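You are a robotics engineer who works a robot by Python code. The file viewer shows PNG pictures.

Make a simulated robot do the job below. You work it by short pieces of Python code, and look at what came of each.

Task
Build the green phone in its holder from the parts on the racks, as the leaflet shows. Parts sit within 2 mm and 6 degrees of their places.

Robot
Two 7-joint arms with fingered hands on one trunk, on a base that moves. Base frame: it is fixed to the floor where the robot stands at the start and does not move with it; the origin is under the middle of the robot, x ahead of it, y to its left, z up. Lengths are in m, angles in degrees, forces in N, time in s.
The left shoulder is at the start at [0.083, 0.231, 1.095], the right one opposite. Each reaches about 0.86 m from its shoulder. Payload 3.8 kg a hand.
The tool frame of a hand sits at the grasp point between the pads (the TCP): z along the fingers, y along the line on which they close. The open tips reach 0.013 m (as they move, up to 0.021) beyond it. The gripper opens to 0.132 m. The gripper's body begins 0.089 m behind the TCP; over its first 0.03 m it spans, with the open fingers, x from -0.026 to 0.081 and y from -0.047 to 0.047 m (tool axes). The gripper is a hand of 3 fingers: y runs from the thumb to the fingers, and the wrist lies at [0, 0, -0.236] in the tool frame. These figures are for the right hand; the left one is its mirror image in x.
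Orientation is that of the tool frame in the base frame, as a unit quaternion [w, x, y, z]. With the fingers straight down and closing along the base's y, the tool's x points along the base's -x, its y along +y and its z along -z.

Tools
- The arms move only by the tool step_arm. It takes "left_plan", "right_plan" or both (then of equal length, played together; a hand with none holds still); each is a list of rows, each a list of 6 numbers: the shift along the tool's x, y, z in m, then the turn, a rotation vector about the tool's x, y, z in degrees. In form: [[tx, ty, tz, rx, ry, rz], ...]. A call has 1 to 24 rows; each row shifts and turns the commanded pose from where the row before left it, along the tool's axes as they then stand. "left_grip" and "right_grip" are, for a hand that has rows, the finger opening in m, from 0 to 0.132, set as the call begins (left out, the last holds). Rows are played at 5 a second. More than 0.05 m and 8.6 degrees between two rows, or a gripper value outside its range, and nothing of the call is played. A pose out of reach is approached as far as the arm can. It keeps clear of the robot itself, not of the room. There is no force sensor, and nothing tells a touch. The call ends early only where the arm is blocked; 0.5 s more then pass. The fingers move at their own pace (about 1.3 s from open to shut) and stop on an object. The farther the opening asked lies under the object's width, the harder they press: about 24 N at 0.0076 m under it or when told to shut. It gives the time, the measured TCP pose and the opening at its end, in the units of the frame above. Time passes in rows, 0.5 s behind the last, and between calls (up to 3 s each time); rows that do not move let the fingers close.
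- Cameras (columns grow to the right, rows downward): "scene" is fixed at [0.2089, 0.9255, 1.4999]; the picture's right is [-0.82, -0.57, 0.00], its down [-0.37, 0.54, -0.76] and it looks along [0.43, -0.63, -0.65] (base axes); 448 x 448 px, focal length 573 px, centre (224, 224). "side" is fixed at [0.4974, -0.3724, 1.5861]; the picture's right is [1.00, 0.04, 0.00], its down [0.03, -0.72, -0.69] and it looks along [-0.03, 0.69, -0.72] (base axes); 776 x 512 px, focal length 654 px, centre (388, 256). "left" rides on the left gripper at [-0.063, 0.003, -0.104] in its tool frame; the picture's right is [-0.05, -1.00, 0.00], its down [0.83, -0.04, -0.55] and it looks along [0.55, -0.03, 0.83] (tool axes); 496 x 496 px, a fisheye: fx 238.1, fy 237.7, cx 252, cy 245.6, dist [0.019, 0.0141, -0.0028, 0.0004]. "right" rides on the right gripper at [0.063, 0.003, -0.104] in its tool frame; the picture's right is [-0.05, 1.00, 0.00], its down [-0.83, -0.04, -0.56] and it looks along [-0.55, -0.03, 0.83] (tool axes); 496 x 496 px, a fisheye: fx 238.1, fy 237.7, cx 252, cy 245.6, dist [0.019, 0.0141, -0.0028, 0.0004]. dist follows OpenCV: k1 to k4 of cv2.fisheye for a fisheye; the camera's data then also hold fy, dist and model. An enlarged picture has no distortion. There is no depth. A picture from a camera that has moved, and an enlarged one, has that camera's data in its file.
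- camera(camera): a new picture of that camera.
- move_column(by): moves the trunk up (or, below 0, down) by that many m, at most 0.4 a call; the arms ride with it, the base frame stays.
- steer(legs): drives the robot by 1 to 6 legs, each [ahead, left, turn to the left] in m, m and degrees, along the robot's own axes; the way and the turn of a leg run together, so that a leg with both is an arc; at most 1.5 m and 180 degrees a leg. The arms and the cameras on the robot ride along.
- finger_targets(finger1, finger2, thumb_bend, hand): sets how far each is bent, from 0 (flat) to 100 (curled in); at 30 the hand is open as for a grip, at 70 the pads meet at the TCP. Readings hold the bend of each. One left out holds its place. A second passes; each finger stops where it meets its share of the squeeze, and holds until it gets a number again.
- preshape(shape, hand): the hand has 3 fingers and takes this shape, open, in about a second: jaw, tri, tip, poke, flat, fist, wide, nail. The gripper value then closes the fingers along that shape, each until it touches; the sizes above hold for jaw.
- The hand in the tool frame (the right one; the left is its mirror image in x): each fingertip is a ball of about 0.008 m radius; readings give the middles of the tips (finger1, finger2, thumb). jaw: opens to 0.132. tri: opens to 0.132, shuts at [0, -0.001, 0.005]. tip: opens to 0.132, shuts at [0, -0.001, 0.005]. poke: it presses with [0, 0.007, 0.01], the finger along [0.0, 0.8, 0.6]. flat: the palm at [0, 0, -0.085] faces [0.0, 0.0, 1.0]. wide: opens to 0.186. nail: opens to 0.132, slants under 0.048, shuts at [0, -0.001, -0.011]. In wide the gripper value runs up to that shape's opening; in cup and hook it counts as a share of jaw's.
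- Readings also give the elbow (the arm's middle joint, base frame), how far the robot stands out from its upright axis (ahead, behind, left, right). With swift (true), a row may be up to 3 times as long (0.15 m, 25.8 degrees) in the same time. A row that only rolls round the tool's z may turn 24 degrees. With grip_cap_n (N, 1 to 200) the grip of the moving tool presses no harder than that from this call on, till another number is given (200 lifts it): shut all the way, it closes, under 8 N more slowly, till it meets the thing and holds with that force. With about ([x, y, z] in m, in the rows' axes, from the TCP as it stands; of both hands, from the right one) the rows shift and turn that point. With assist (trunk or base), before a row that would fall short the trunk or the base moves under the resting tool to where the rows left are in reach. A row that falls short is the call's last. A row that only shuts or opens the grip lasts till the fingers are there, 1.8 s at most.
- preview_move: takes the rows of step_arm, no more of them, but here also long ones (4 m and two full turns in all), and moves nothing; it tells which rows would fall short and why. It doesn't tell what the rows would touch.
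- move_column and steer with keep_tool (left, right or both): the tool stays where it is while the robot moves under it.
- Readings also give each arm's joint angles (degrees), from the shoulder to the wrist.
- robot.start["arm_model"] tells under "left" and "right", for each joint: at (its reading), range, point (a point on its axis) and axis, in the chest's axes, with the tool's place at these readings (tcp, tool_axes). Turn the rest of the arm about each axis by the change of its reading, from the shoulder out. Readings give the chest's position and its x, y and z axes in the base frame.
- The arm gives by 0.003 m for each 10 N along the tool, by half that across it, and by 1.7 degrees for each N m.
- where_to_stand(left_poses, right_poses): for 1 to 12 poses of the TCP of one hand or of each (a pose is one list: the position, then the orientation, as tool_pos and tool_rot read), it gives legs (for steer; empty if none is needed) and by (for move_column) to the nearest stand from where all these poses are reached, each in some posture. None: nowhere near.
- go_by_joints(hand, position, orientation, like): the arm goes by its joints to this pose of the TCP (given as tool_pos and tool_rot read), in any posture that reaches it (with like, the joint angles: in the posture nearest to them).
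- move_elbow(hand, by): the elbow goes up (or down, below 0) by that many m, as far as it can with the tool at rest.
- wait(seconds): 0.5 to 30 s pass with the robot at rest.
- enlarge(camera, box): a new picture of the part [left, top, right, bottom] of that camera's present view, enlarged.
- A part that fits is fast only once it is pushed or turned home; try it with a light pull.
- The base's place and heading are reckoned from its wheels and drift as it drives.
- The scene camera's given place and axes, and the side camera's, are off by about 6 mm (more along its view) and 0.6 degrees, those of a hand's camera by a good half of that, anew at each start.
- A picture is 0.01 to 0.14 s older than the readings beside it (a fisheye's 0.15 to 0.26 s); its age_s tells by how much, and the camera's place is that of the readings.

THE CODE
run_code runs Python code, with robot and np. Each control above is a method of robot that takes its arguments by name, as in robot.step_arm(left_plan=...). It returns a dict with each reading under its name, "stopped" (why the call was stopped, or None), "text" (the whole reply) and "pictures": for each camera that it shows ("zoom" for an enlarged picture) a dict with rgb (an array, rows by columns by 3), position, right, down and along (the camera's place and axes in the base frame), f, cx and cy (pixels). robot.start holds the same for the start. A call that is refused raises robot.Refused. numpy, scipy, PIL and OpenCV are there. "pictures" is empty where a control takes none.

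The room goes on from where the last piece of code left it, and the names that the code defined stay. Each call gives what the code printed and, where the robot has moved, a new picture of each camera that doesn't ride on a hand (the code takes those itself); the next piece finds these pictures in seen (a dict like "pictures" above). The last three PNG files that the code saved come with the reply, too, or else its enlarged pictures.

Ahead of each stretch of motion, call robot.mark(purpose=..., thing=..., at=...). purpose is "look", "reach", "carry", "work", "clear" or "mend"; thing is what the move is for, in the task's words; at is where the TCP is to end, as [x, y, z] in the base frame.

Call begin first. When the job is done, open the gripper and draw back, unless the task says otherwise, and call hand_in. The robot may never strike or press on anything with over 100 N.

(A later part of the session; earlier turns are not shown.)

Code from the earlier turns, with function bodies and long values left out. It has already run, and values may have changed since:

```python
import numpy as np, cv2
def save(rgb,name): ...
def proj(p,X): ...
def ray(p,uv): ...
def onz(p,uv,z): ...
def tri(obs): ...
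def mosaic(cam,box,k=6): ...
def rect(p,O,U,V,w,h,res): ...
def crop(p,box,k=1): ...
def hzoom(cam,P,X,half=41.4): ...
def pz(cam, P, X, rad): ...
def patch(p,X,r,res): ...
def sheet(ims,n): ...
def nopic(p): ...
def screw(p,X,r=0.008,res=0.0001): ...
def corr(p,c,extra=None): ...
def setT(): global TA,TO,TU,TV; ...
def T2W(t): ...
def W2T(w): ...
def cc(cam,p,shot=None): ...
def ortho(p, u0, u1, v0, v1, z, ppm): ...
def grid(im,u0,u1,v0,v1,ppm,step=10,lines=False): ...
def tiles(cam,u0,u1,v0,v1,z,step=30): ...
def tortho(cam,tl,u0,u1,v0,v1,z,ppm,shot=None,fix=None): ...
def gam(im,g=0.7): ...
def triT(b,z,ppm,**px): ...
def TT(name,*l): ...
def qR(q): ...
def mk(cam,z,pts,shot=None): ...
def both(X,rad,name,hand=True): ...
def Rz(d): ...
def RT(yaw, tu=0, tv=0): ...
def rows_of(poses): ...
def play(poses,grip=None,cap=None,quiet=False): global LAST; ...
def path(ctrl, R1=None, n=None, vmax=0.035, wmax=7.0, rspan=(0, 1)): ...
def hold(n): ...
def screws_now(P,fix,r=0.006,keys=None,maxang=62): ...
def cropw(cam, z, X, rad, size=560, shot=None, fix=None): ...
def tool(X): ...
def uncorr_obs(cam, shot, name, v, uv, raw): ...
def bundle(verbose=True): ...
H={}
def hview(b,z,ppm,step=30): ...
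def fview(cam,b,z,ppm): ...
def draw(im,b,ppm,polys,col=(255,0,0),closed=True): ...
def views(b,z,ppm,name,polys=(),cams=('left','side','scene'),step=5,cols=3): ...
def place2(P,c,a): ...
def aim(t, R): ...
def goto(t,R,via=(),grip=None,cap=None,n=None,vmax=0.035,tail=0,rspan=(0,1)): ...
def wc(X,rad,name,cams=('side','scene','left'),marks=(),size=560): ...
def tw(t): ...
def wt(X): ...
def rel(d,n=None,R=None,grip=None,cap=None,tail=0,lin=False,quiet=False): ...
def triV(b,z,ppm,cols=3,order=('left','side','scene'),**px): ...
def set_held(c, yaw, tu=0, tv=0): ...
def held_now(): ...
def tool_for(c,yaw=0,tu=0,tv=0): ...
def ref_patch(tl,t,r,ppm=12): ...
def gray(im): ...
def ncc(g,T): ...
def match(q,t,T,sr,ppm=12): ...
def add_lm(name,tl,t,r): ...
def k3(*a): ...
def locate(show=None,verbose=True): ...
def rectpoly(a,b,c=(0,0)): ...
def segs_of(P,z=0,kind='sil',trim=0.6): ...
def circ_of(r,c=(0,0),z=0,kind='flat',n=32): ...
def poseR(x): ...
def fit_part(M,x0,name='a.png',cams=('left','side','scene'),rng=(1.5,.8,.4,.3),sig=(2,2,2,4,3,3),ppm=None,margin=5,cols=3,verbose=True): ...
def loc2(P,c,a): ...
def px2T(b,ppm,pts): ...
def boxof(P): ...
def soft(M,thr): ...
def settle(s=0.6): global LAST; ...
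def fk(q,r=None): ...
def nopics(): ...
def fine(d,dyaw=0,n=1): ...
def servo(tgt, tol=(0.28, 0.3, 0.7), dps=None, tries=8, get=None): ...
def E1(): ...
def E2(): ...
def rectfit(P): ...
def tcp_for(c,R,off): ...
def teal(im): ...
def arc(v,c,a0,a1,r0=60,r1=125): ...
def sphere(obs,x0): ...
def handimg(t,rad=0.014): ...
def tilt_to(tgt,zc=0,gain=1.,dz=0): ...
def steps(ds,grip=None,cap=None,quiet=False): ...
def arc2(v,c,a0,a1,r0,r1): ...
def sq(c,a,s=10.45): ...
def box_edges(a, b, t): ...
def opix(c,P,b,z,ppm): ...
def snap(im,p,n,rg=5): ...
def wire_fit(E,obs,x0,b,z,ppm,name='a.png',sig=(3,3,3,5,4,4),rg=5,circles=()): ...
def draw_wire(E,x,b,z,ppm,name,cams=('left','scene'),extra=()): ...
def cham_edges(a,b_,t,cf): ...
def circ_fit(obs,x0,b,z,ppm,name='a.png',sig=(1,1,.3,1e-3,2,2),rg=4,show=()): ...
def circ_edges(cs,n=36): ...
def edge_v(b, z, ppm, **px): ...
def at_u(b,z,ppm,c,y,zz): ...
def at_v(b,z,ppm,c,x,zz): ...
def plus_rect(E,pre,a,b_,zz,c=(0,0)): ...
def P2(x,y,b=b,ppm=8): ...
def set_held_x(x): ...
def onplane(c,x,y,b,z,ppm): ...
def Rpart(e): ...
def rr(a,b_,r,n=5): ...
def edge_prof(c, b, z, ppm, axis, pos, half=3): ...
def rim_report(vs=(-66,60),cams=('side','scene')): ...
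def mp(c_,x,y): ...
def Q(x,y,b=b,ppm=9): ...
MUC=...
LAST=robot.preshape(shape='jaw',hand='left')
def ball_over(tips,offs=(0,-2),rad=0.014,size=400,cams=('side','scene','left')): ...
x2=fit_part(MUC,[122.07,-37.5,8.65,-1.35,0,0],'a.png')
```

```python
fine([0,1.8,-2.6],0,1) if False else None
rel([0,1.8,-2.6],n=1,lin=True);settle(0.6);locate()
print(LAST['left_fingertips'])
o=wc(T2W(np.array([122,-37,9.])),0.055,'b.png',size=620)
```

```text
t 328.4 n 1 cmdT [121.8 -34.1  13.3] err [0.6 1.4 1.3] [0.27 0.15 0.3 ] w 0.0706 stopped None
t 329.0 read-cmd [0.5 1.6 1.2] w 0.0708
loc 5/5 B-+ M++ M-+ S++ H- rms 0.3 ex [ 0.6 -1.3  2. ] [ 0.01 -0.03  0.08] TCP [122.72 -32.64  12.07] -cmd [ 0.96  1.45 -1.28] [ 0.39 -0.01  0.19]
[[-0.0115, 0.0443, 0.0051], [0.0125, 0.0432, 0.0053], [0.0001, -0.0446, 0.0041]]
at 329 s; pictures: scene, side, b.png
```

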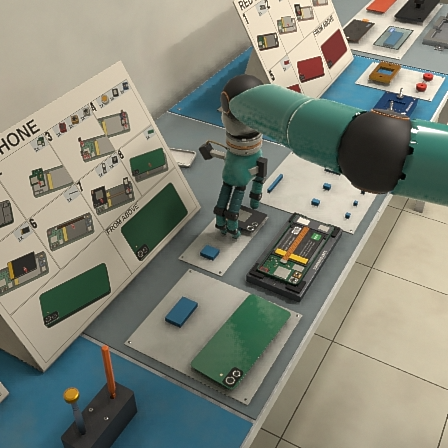

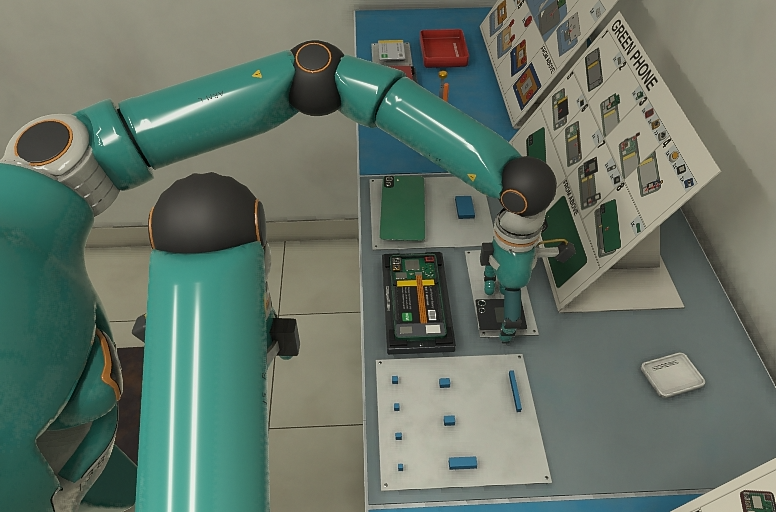

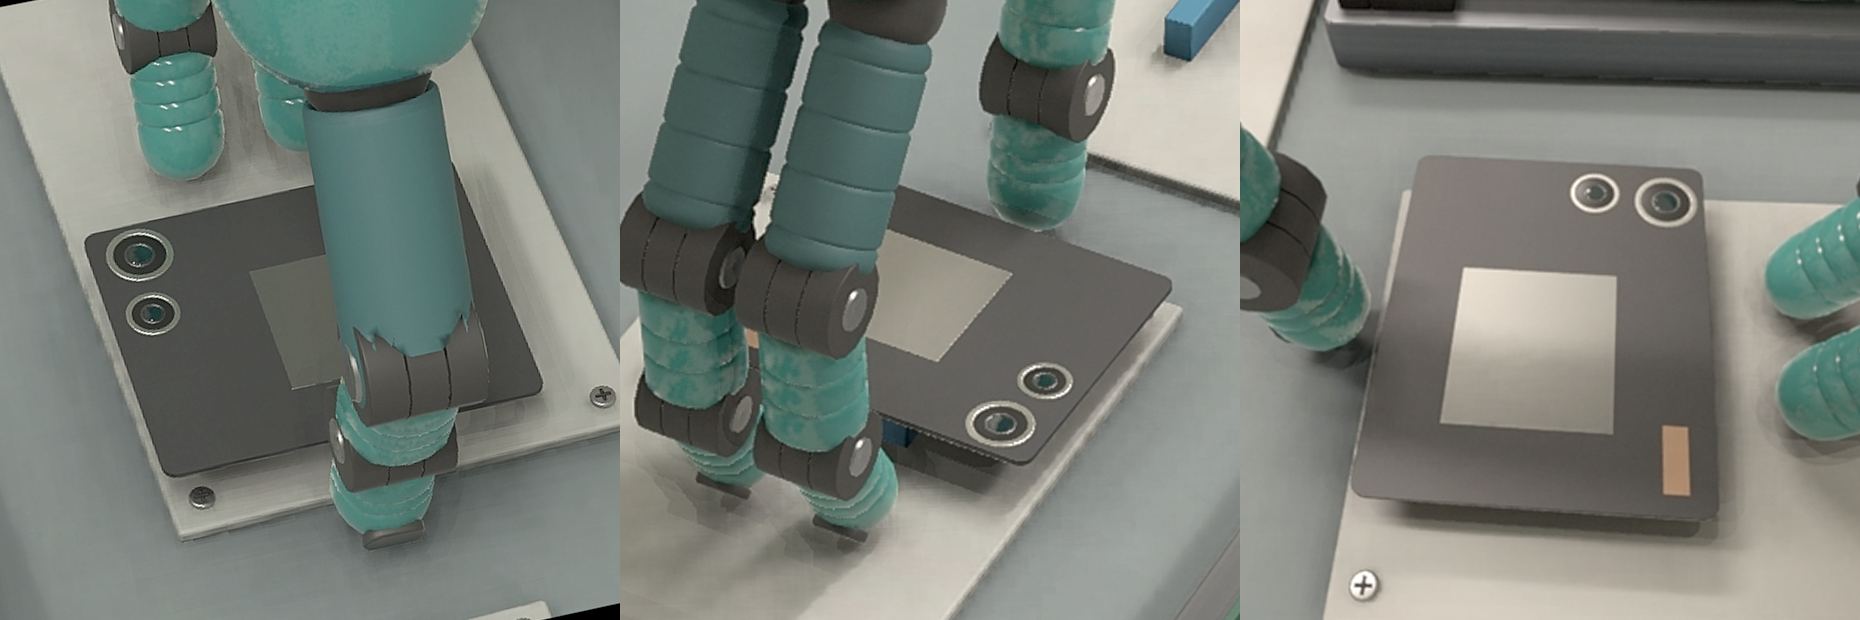

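```python
play(hold(1),grip=0.0,cap=4)
settle(0.6);locate()
x2=fit_part(MUC,[122.07,-33.5,8.77,-1.4,0,0],'a.png',rng=(2.5,1.5,.8,.4,.3))
print(LAST['left_fingertips']);set_held_x(x2)
o=wc(T2W(np.array([122,-34,9.])),0.055,'b.png',size=620)
```

```text
t 330.3 n 1 cmdT [121.8 -34.1  13.3] err [0.5 1.5 1. ] [0.38 0.15 0.3 ] w 0.0545 stopped None
t 330.9 read-cmd [0.5 1.5 1.4] w 0.0539
loc 7/7 B-+ M++ M-+ S+- S++ H- M-- rms 0.3 ex [ 0.5 -1.3  2. ] [-0.02 -0.02  0.11] TCP [122.62 -32.71  12.29] -cmd [ 0.87  1.37 -1.05] [ 0.37 -0.04  0.19]
fit [122.24 -33.35   8.98  -1.8   -0.44   0.07] ['left 155/186', 'side 76/81', 'scene 62/87']
[[-0.0123, 0.0349, 0.0043], [0.0123, 0.0356, 0.0043], [-0.0008, -0.0352, 0.0033]]
held at [ 0.36 -0.65  3.31]
at 331 s; pictures: scene, side, a.png, b.png
```

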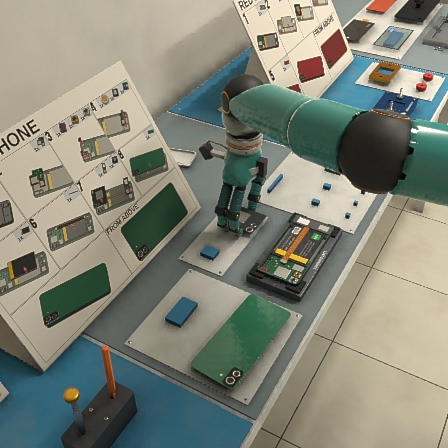

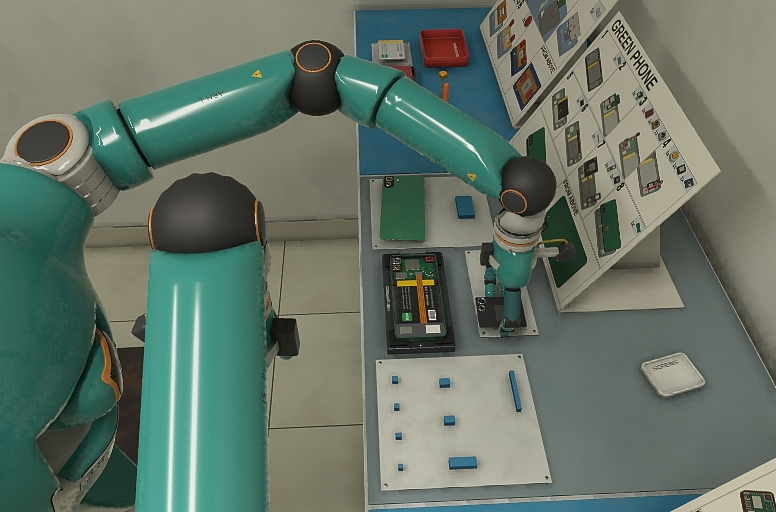

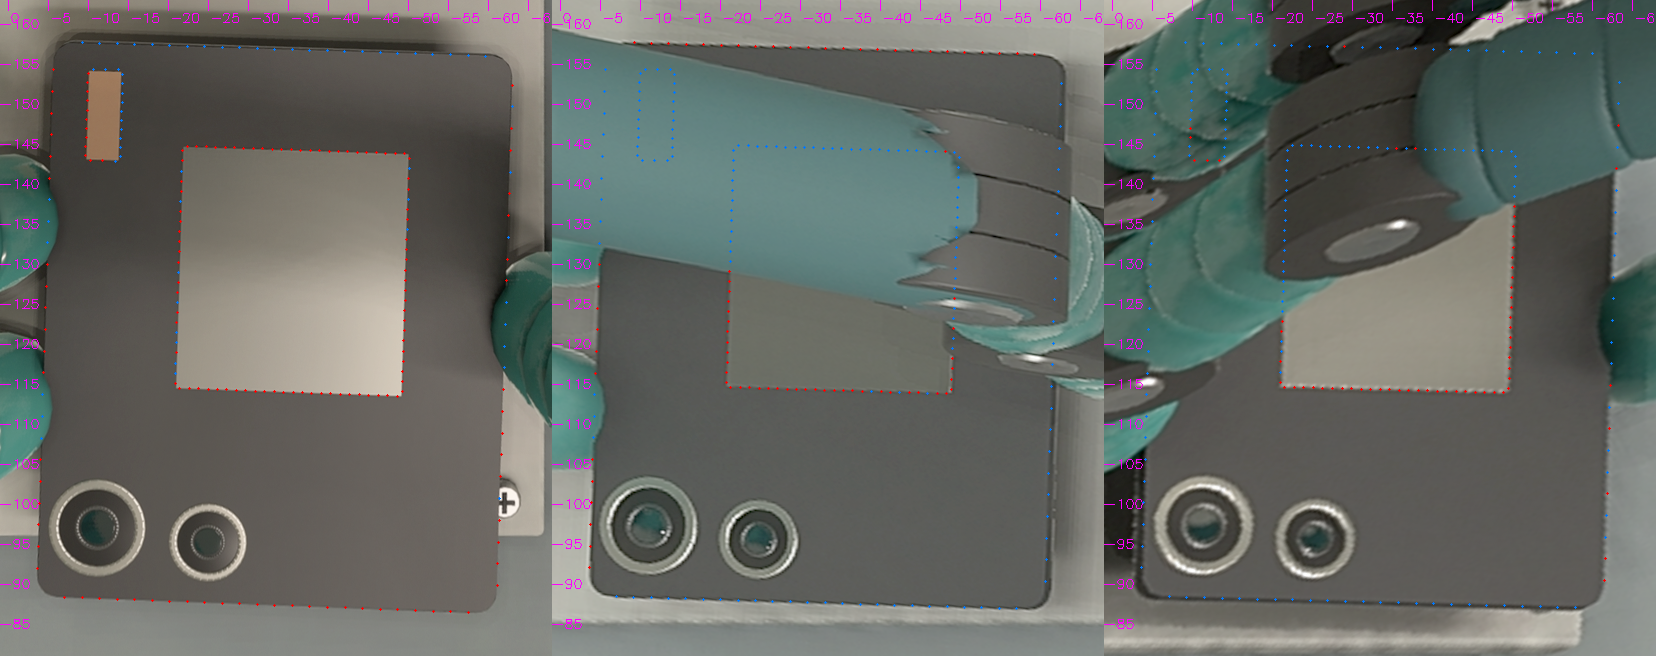

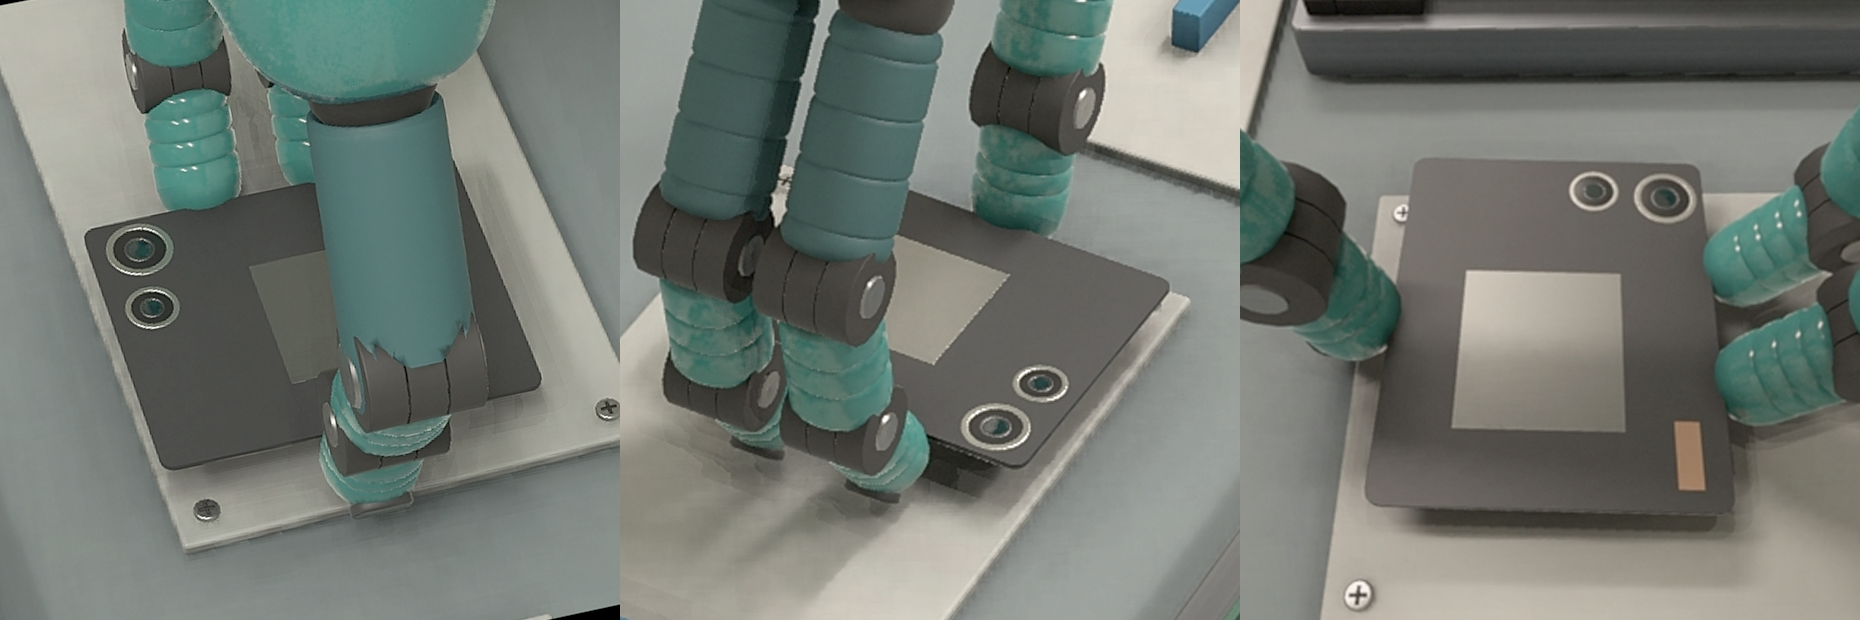

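```python
t,R=tool_for(np.array([0.08,50.1,29.5]),0,0,0)
print(t)
robot.mark(purpose='carry',thing='black upper cover',at=[float(v) for v in T2W(t-[0,0,3])])
p0=W2T(H['p'])
H['dp']=np.array([-0.4,0.3,-2.0]);H['dr']=np.array([0.2,-0.05,0.17])
goto(t,R,via=[p0+[-1.3,-1,12],p0+[-12,8,30],t+[25,-17,14],t+[3,-2,7]],n=13,rspan=(0.15,0.8))
settle(0.7);locate()
c,e=held_now();print(c,e)
x3=fit_part(MUC,[c[0],c[1],c[2],e[0],e[1],e[2]],'a.png');set_held_x(x3)
```

```text
[ 0.4395 50.7184 32.8136]
t 333.8 n 13 cmdT [ 0.8 50.4 34.8] err [-0.5 -0.2  0. ] [0.22 0.04 0.08] w 0.0534 stopped None
t 334.5 read-cmd [-0.4 -0.2  0. ] w 0.0534
loc 5/5 B+- M+- M-- bc0 bc1 rms 0.3 ex [-0.5  0.   2.9] [-0.04 -0.08 -0.  ] TCP [ 0.34 51.81 33.44] -cmd [-0.5   1.39 -1.38] [0.23 0.15 0.15]
[-0.0274 51.1966 30.1246] [-0.0154  0.0315  0.2011]
fit [-0.02 51.25 30.    0.01 -0.08  0.3 ] ['left 161/187', 'side 100/113', 'scene 46/72']
held at [ 0.35 -0.6   3.43]
at 335 s; pictures: scene, side, a.png
```

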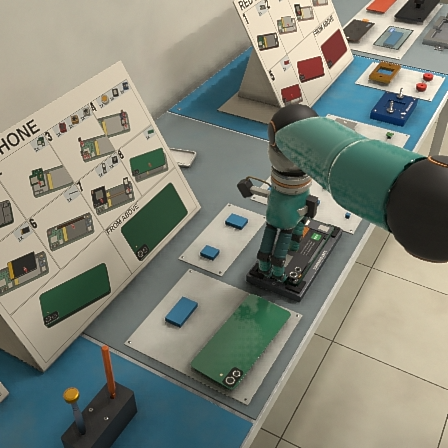

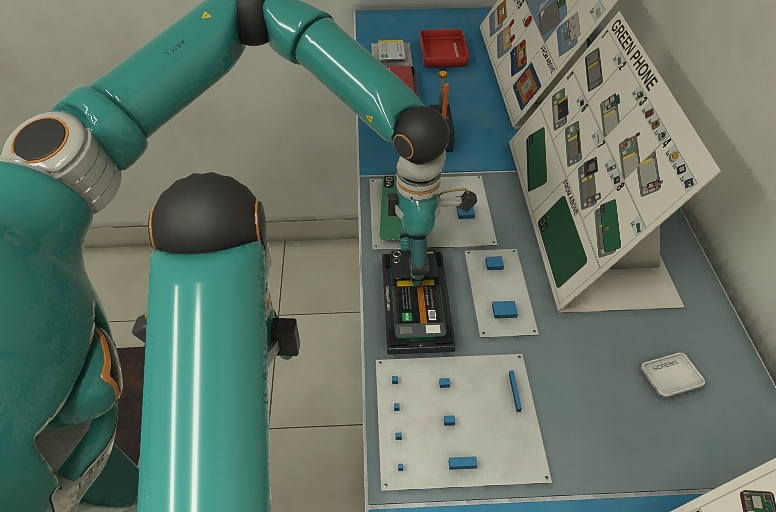

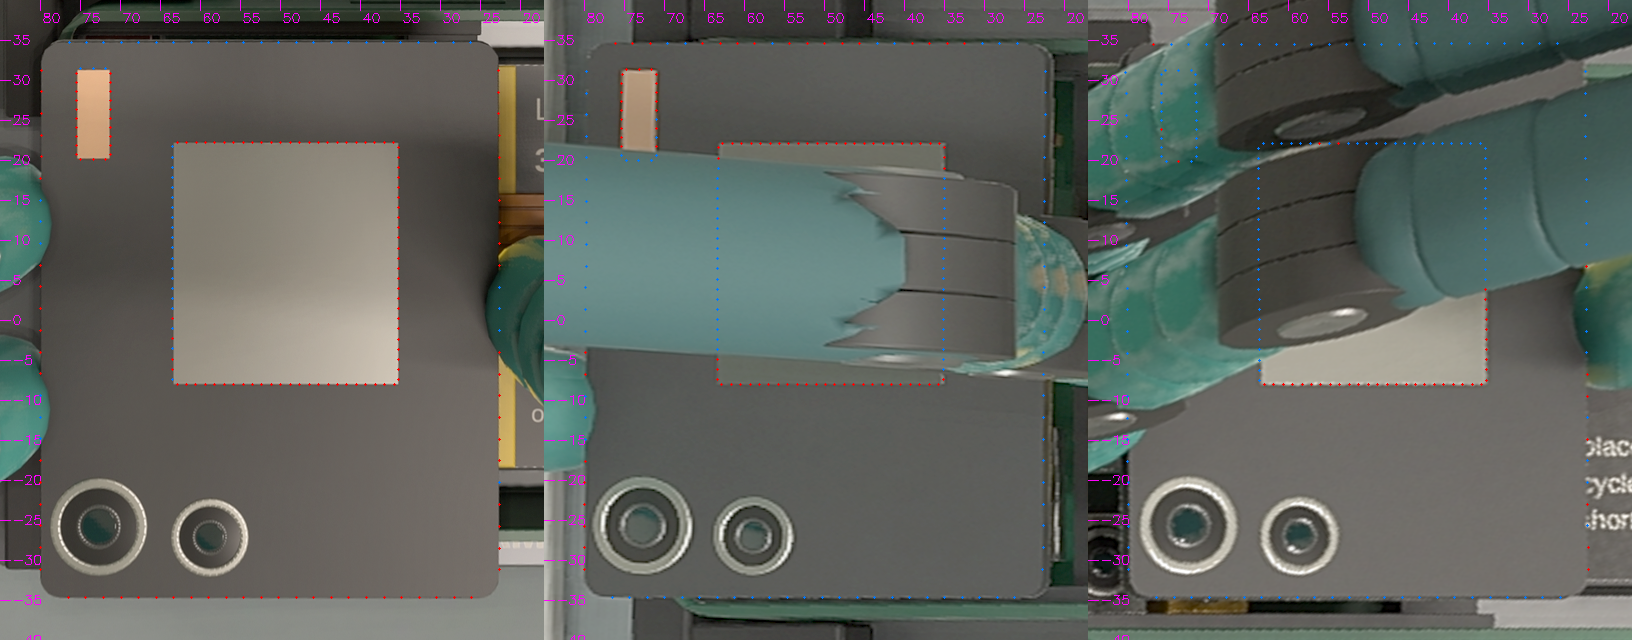

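```python
fine([0.05,-1.0,-3.0],0,2)
c,e=held_now()
x3=fit_part(MUC,[c[0],c[1],c[2],e[0],e[1],e[2]],'a.png');set_held_x(x3)
print(LAST['left_fingertips'])
rim_report(vs=(-66,0))
```

```text
t 336.0 read-cmd [-1.4  0.4  1.7] w 0.0535
ask [ 0.05 -1.   -3.    0.    0.    0.  ] got [-0.15 -0.94 -2.68 -0.16 -0.07 -0.  ] n 4 dp [-0.7   1.46 -1.05] ex [ 0.7 -0.5  1.6]
   held [-0.17 50.31 27.32] [ 0.01 -0.24  0.23]
fit [-0.17 50.64 27.48 -0.01 -0.7   0.23] ['left 171/185', 'side 107/114', 'scene 53/69']
held at [ 0.35 -0.26  3.28]
[[-0.0124, 0.0367, 0.0057], [0.0123, 0.0362, 0.0056], [-0.0008, -0.0352, 0.0033]]
v -66 side -u [(-34.67, 28), (-34.92, 27), (-36.62, 8), (-37.08, 6)] +u [(37.08, 6), (36.73, 21), (34.98, 24), (34.67, 27)]
v -66 scene -u [(-34.67, 17), (-35.02, 13), (-36.73, 13), (-38.77, 4)] +u []
v 0 side -u [(-32.83, 2), (-34.58, 3), (-35.08, 10), (-35.42, 2), (-36.67, 2), (-37.02, 7), (-37.33, 3)] +u [(36.62, 9), (35.02, 13), (34.67, 3), (33.92, 6), (31.93, 2)]
v 0 scene -u [(-31.07, 6), (-34.92, 14), (-35.27, 3), (-36.62, 9)] +u [(36.73, 9), (36.02, 2)]
side -v [(-79.08, 3), (-79.42, 12), (-79.72, 4), (-80.17, 3), (-81.92, 5)] +v []
scene -v [(-78.97, 17), (-79.62, 11), (-81.67, 15)] +v [(80.53, 3)]
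at 336 s; pictures: scene, side, a.png
```

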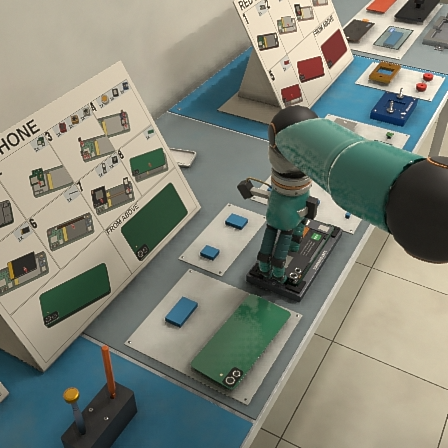

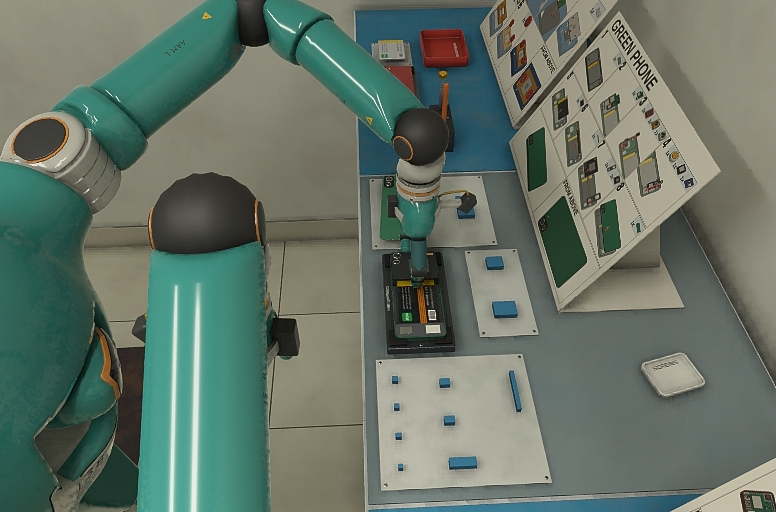

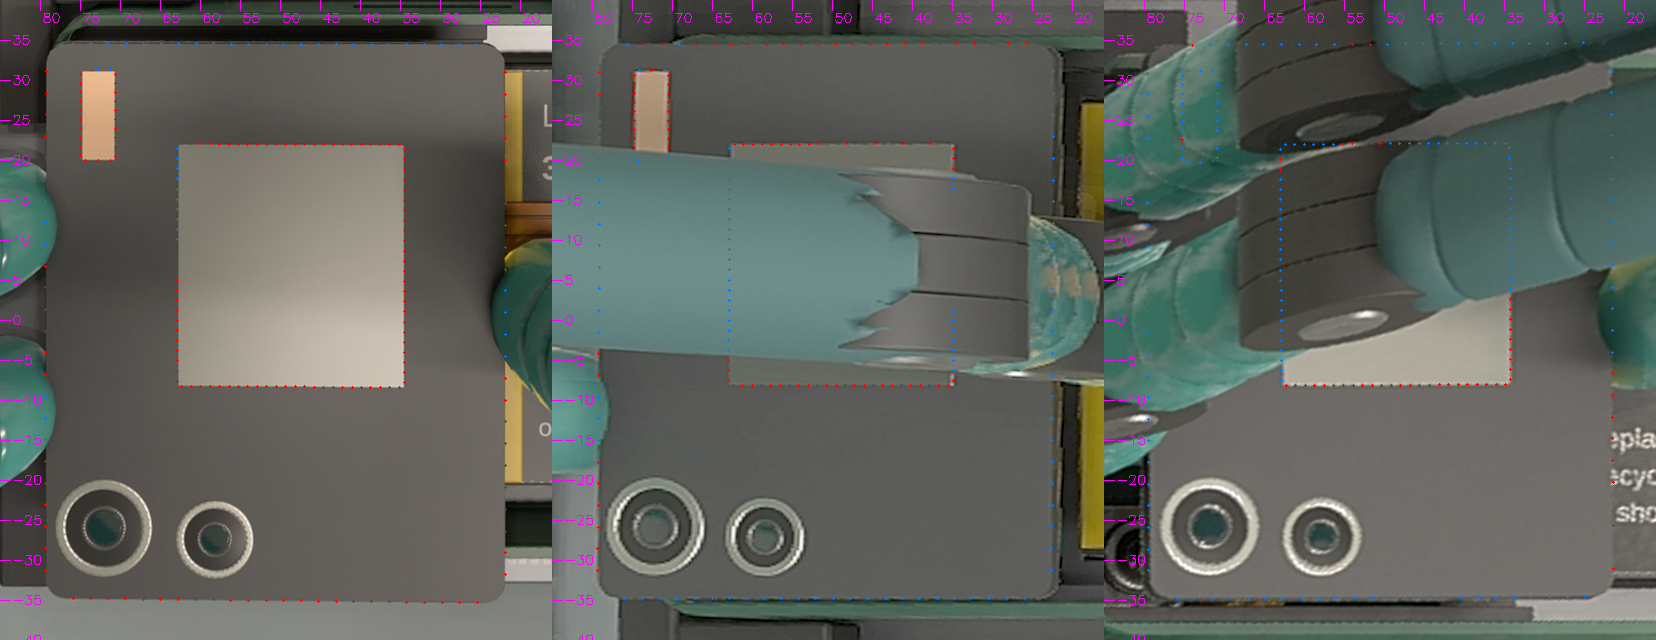

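```python
fine([0.2,-0.6,0],0,1)
c,e=held_now()
x3=fit_part(MUC,[c[0],c[1],c[2],e[0],e[1],e[2]],'a.png');set_held_x(x3)
print(LAST['left_fingertips'])
```

```text
t 337.2 read-cmd [-1.5  0.7  1.7] w 0.0535
ask [ 0.2 -0.6  0.   0.   0.   0. ] got [ 0.11 -0.36 -0.03  0.02  0.04 -0.01] n 4 dp [-0.79  1.7  -1.09] ex [ 0.7 -0.6  1.6]
   held [-0.06 50.29 27.45] [-0.02 -0.68  0.27]
fit [-0.05 50.38 27.49 -0.05 -0.73  0.29] ['left 167/184', 'side 103/113', 'scene 54/72']
held at [ 0.34 -0.16  3.24]
[[-0.0124, 0.0367, 0.0057], [0.0123, 0.0362, 0.0056], [-0.0008, -0.0352, 0.0033]]
at 337 s; pictures: scene, side, a.png
```

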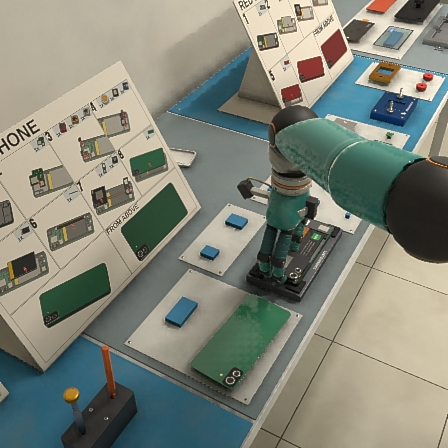

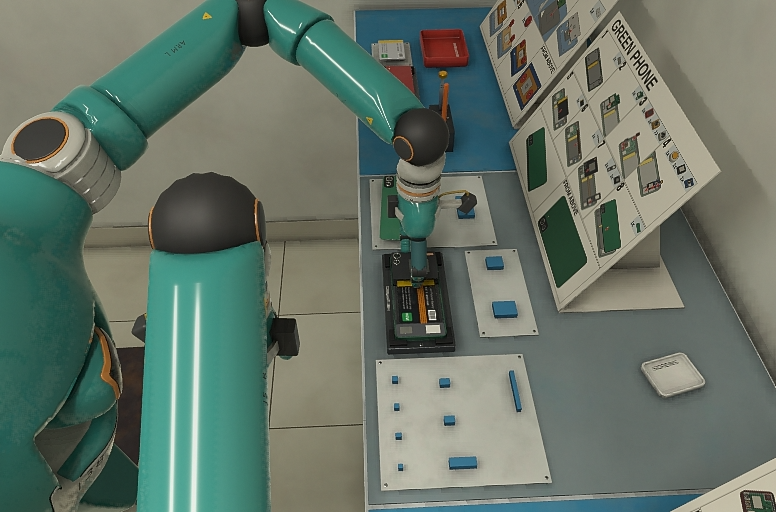

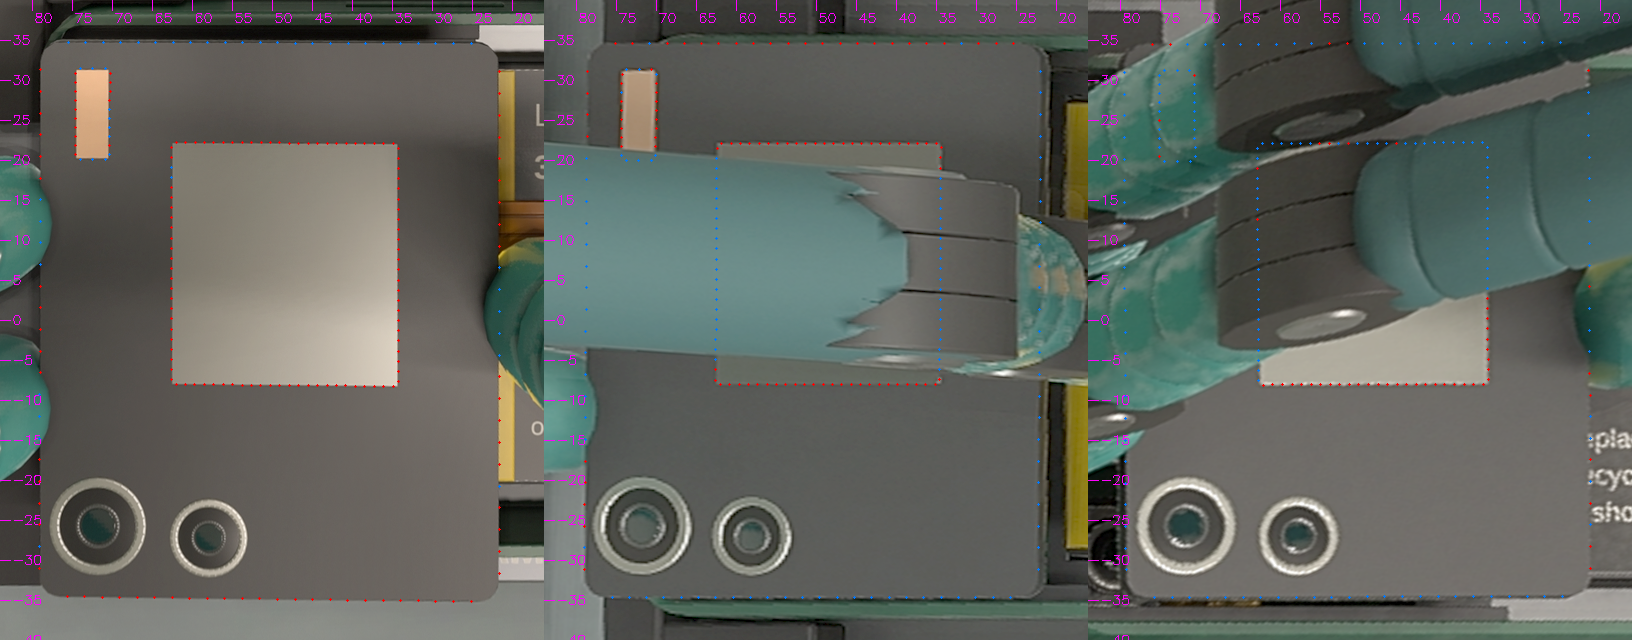

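```python
play(hold(1),grip=0.064,cap=4)
settle(0.6);locate()
x4=fit_part(MUC,[0,50.4,19.2,0,0,0],'a.png')
print(LAST['left_fingertips'])
o=wc(T2W(np.array([0,52,19.])),0.055,'b.png',size=620)
```

```text
t 338.1 n 1 cmdT [ 1.1 48.8 31.8] err [-0.8 -0.   0.4] [ 0.1   0.27 -0.03] w 0.0627 stopped None
t 338.7 read-cmd [-0.7 -0.1  0.8] w 0.0641
loc 4/4 B+- M+- M-- bc1 rms 0.2 ex [-0.4 -0.6  2.8] [-0.05 -0.09 -0.01] TCP [ 0.54 50.2  30.57] -cmd [-0.55  1.38 -1.24] [0.15 0.05 0.15]
fit [ 0.14 51.35 19.65  0.1   1.58 -0.01] ['left 145/194', 'side 90/115', 'scene 70/80']
[[-0.0119, 0.0398, 0.0059], [0.0123, 0.0406, 0.0071], [-0.0002, -0.0407, 0.0041]]
at 339 s; pictures: scene, side, a.png, b.png
```

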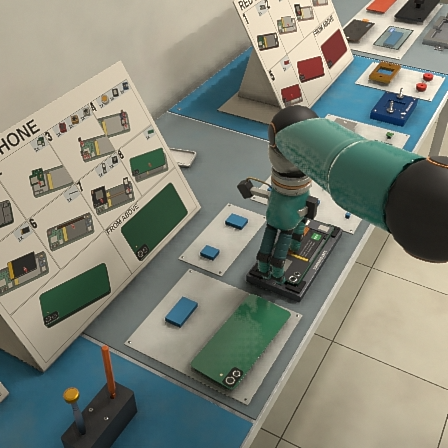

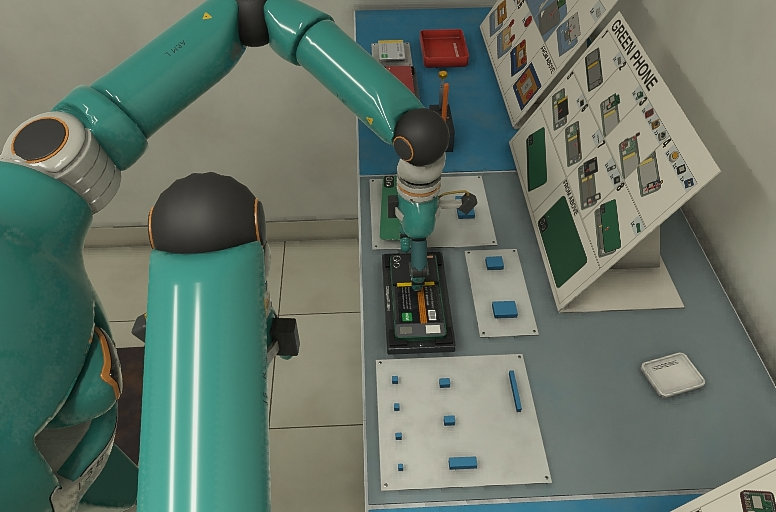

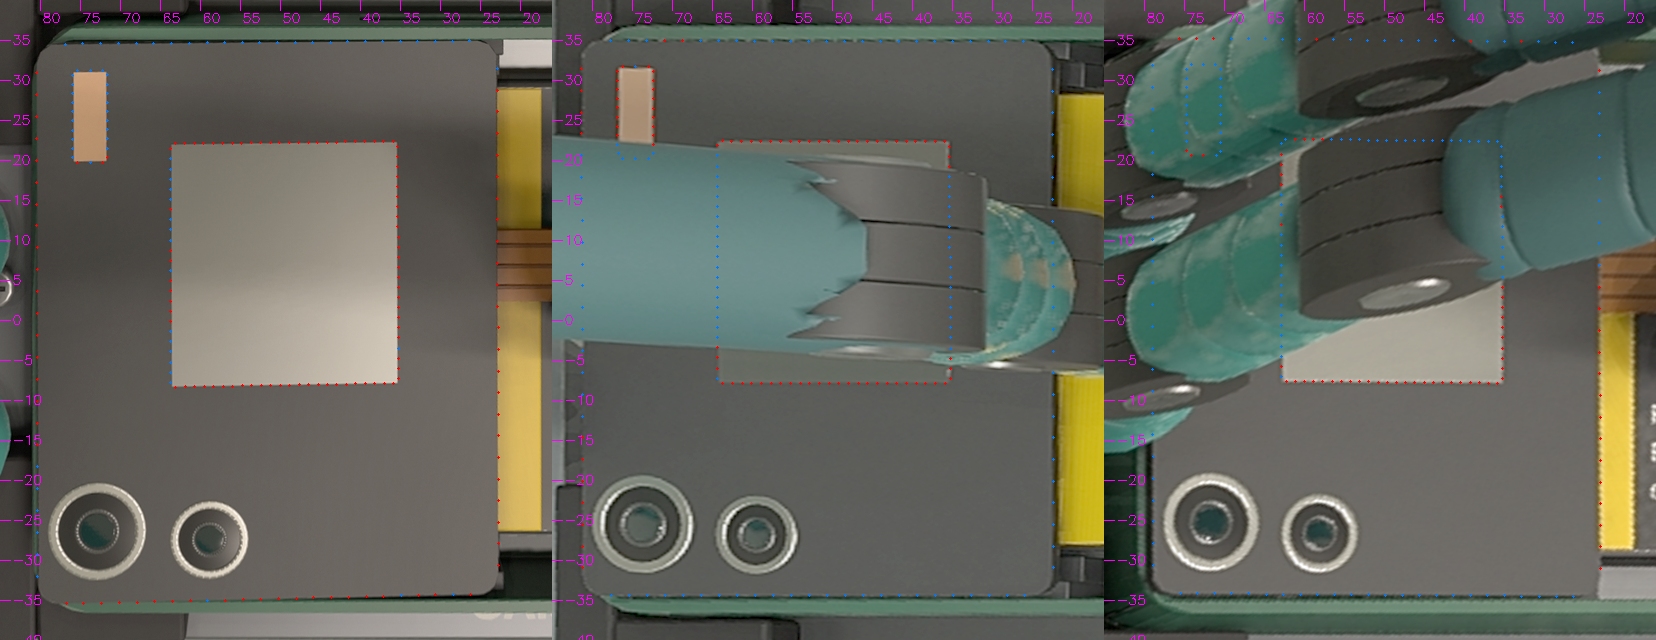

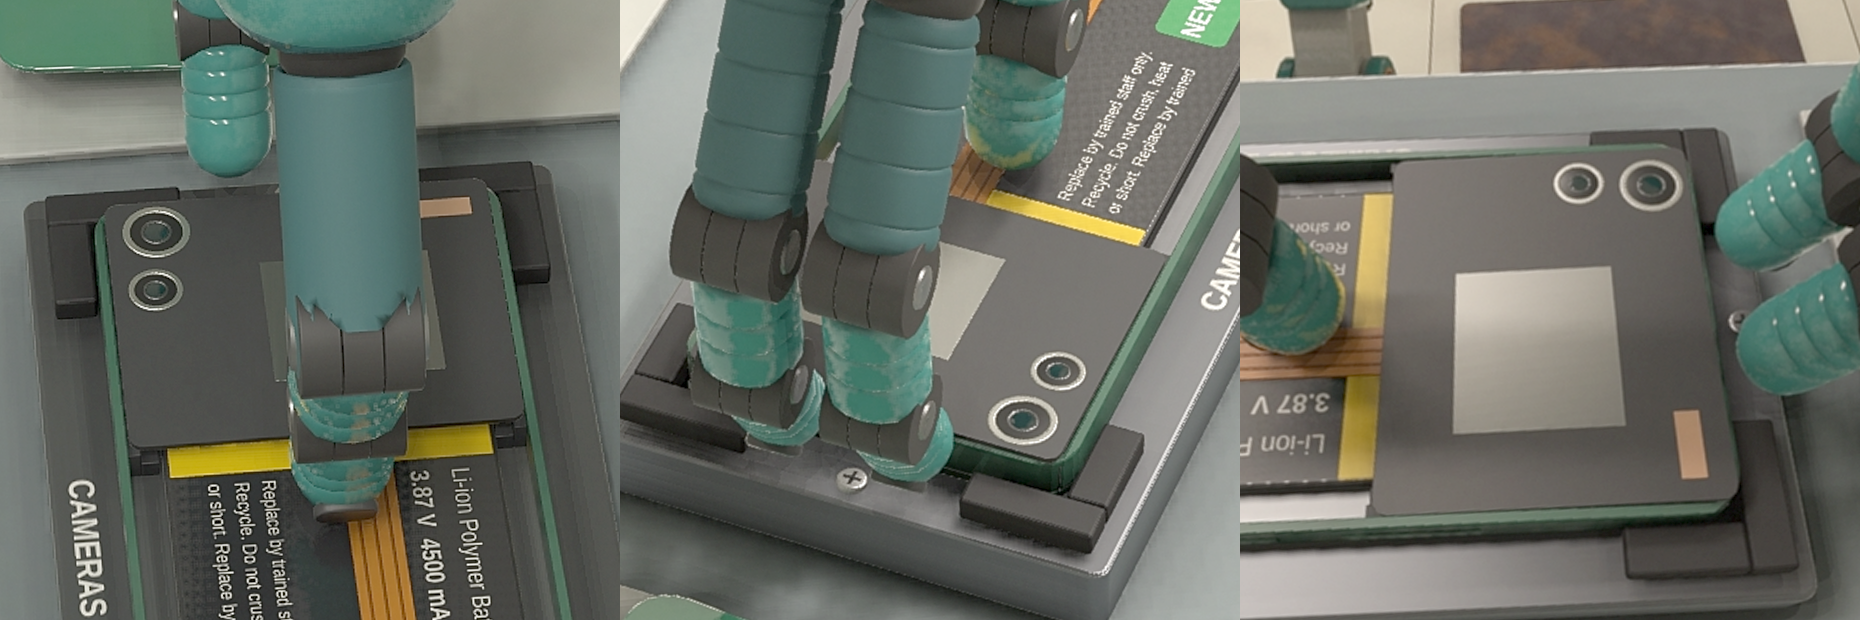

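```python
robot.mark(purpose='work',thing='black upper cover',at=[float(v) for v in T2W(np.array([0.3,50.0,31.0]))])
steps([[0,0.5,4.5],[0,0.5,2.5]],quiet=True)
steps([[-0.3,0.7,0],[0,0.3,-1.5],[0,0,-2.5],[0,0,-2.0]],grip=0.014,cap=4)
settle(0.6);locate()
x4=fit_part(MUC,x4,'a.png')
print(LAST['left_fingertips'])
```

```text
t 341.5 n 4 cmdT [ 0.8 50.8 32.8] err [0.4 0.1 1.9] [ 0.21  0.27 -0.03] w 0.0136 stopped None
t 342.1 read-cmd [ 0.5 -0.2  1.7] w 0.0137
loc 5/5 B+- M+- S+- M-- bc1 rms 0.3 ex [-1.2  0.5  1.9] [ 0.03  0.02 -0.01] TCP [-0.2  51.32 32.96] -cmd [-0.99  0.5   0.14] [0.13 0.12 0.11]
fit [ 0.23 50.82 19.41  0.04  1.34  0.  ] ['left 122/148', 'side 95/134', 'scene 53/85']
[[-0.0116, 0.0139, 0.0054], [0.0115, 0.0153, 0.0046], [0.0002, -0.0163, 0.004]]
at 342 s; pictures: scene, side, a.png
```

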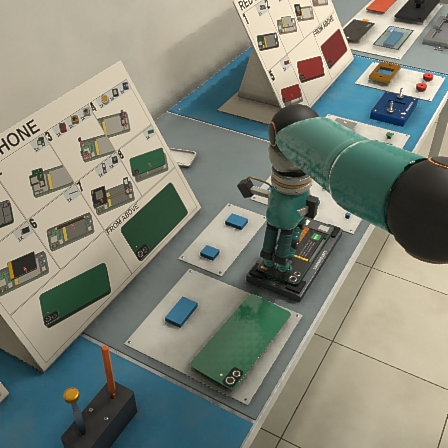

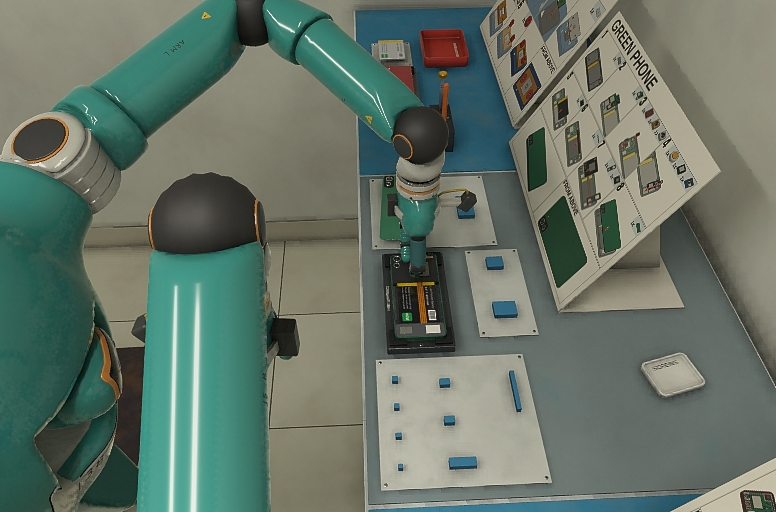

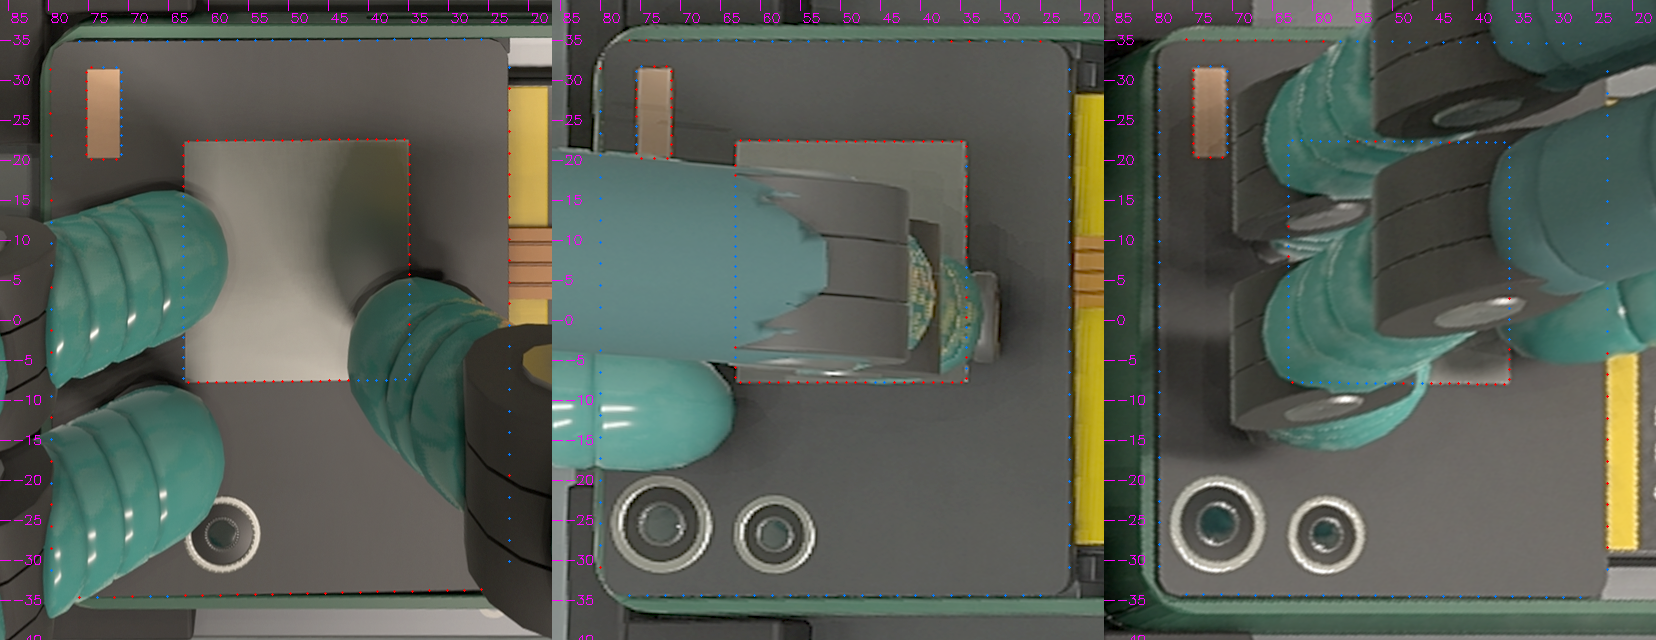

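```python
steps([[0,-0.8,0],[0,-0.8,0]])
settle(0.6);locate()
x4=fit_part(MUC,x4-[0,0.8,0.2,0,0.6,0],'a.png')
print(LAST['left_fingertips']);rim_report(vs=(-66,0))
```

```text
t 342.8 n 2 cmdT [ 0.8 49.2 32.8] err [0.1 1.2 3.5] [ 0.1   0.27 -0.03] w 0.0144 stopped None
t 343.4 read-cmd [0.1 1.3 3.4] w 0.0149
loc 5/5 B+- M+- S+- M-- bc1 rms 0.3 ex [ 0.1 -0.2  1.7] [ 0.09 -0.08 -0.01] TCP [ 0.35 50.85 32.66] -cmd [-0.44  1.63 -0.16] [0.21 0.2  0.14]
fit [ 0.33 50.67 19.38  0.03  1.24 -0.09] ['left 113/149', 'side 88/122', 'scene 63/88']
[[-0.0116, 0.0139, 0.0054], [0.0115, 0.0153, 0.0046], [0.0002, -0.0163, 0.004]]
v -66 side -u [(-34.52, 24), (-34.77, 21), (-36.48, 5), (-36.88, 8), (-37.38, 5)] +u [(37.17, 6), (36.92, 21), (35.12, 25), (34.83, 28)]
v -66 scene -u [(-34.52, 18), (-34.88, 14), (-36.58, 14)] +u []
v 0 side -u [(-32.67, 2), (-34.52, 3), (-34.88, 9), (-36.48, 3), (-36.83, 9), (-37.17, 3)] +u [(37.17, 2), (36.83, 10), (35.23, 11), (34.88, 2), (34.08, 6), (32.08, 3)]
v 0 scene -u [(-31.18, 2), (-34.73, 13), (-35.08, 4), (-36.42, 10)] +u [(38.83, 4), (38.02, 4), (36.92, 5), (35.23, 8)]
side -v [(-79.08, 3), (-79.42, 12), (-79.72, 4), (-80.17, 3), (-81.92, 5)] +v [(81.08, 1), (80.53, 2), (79.72, 2)]
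scene -v [(-78.97, 17), (-79.62, 11), (-81.67, 15)] +v [(81.58, 1), (80.97, 2), (79.33, 7), (78.67, 7), (77.72, 1)]
at 343 s; pictures: scene, side, a.png
```

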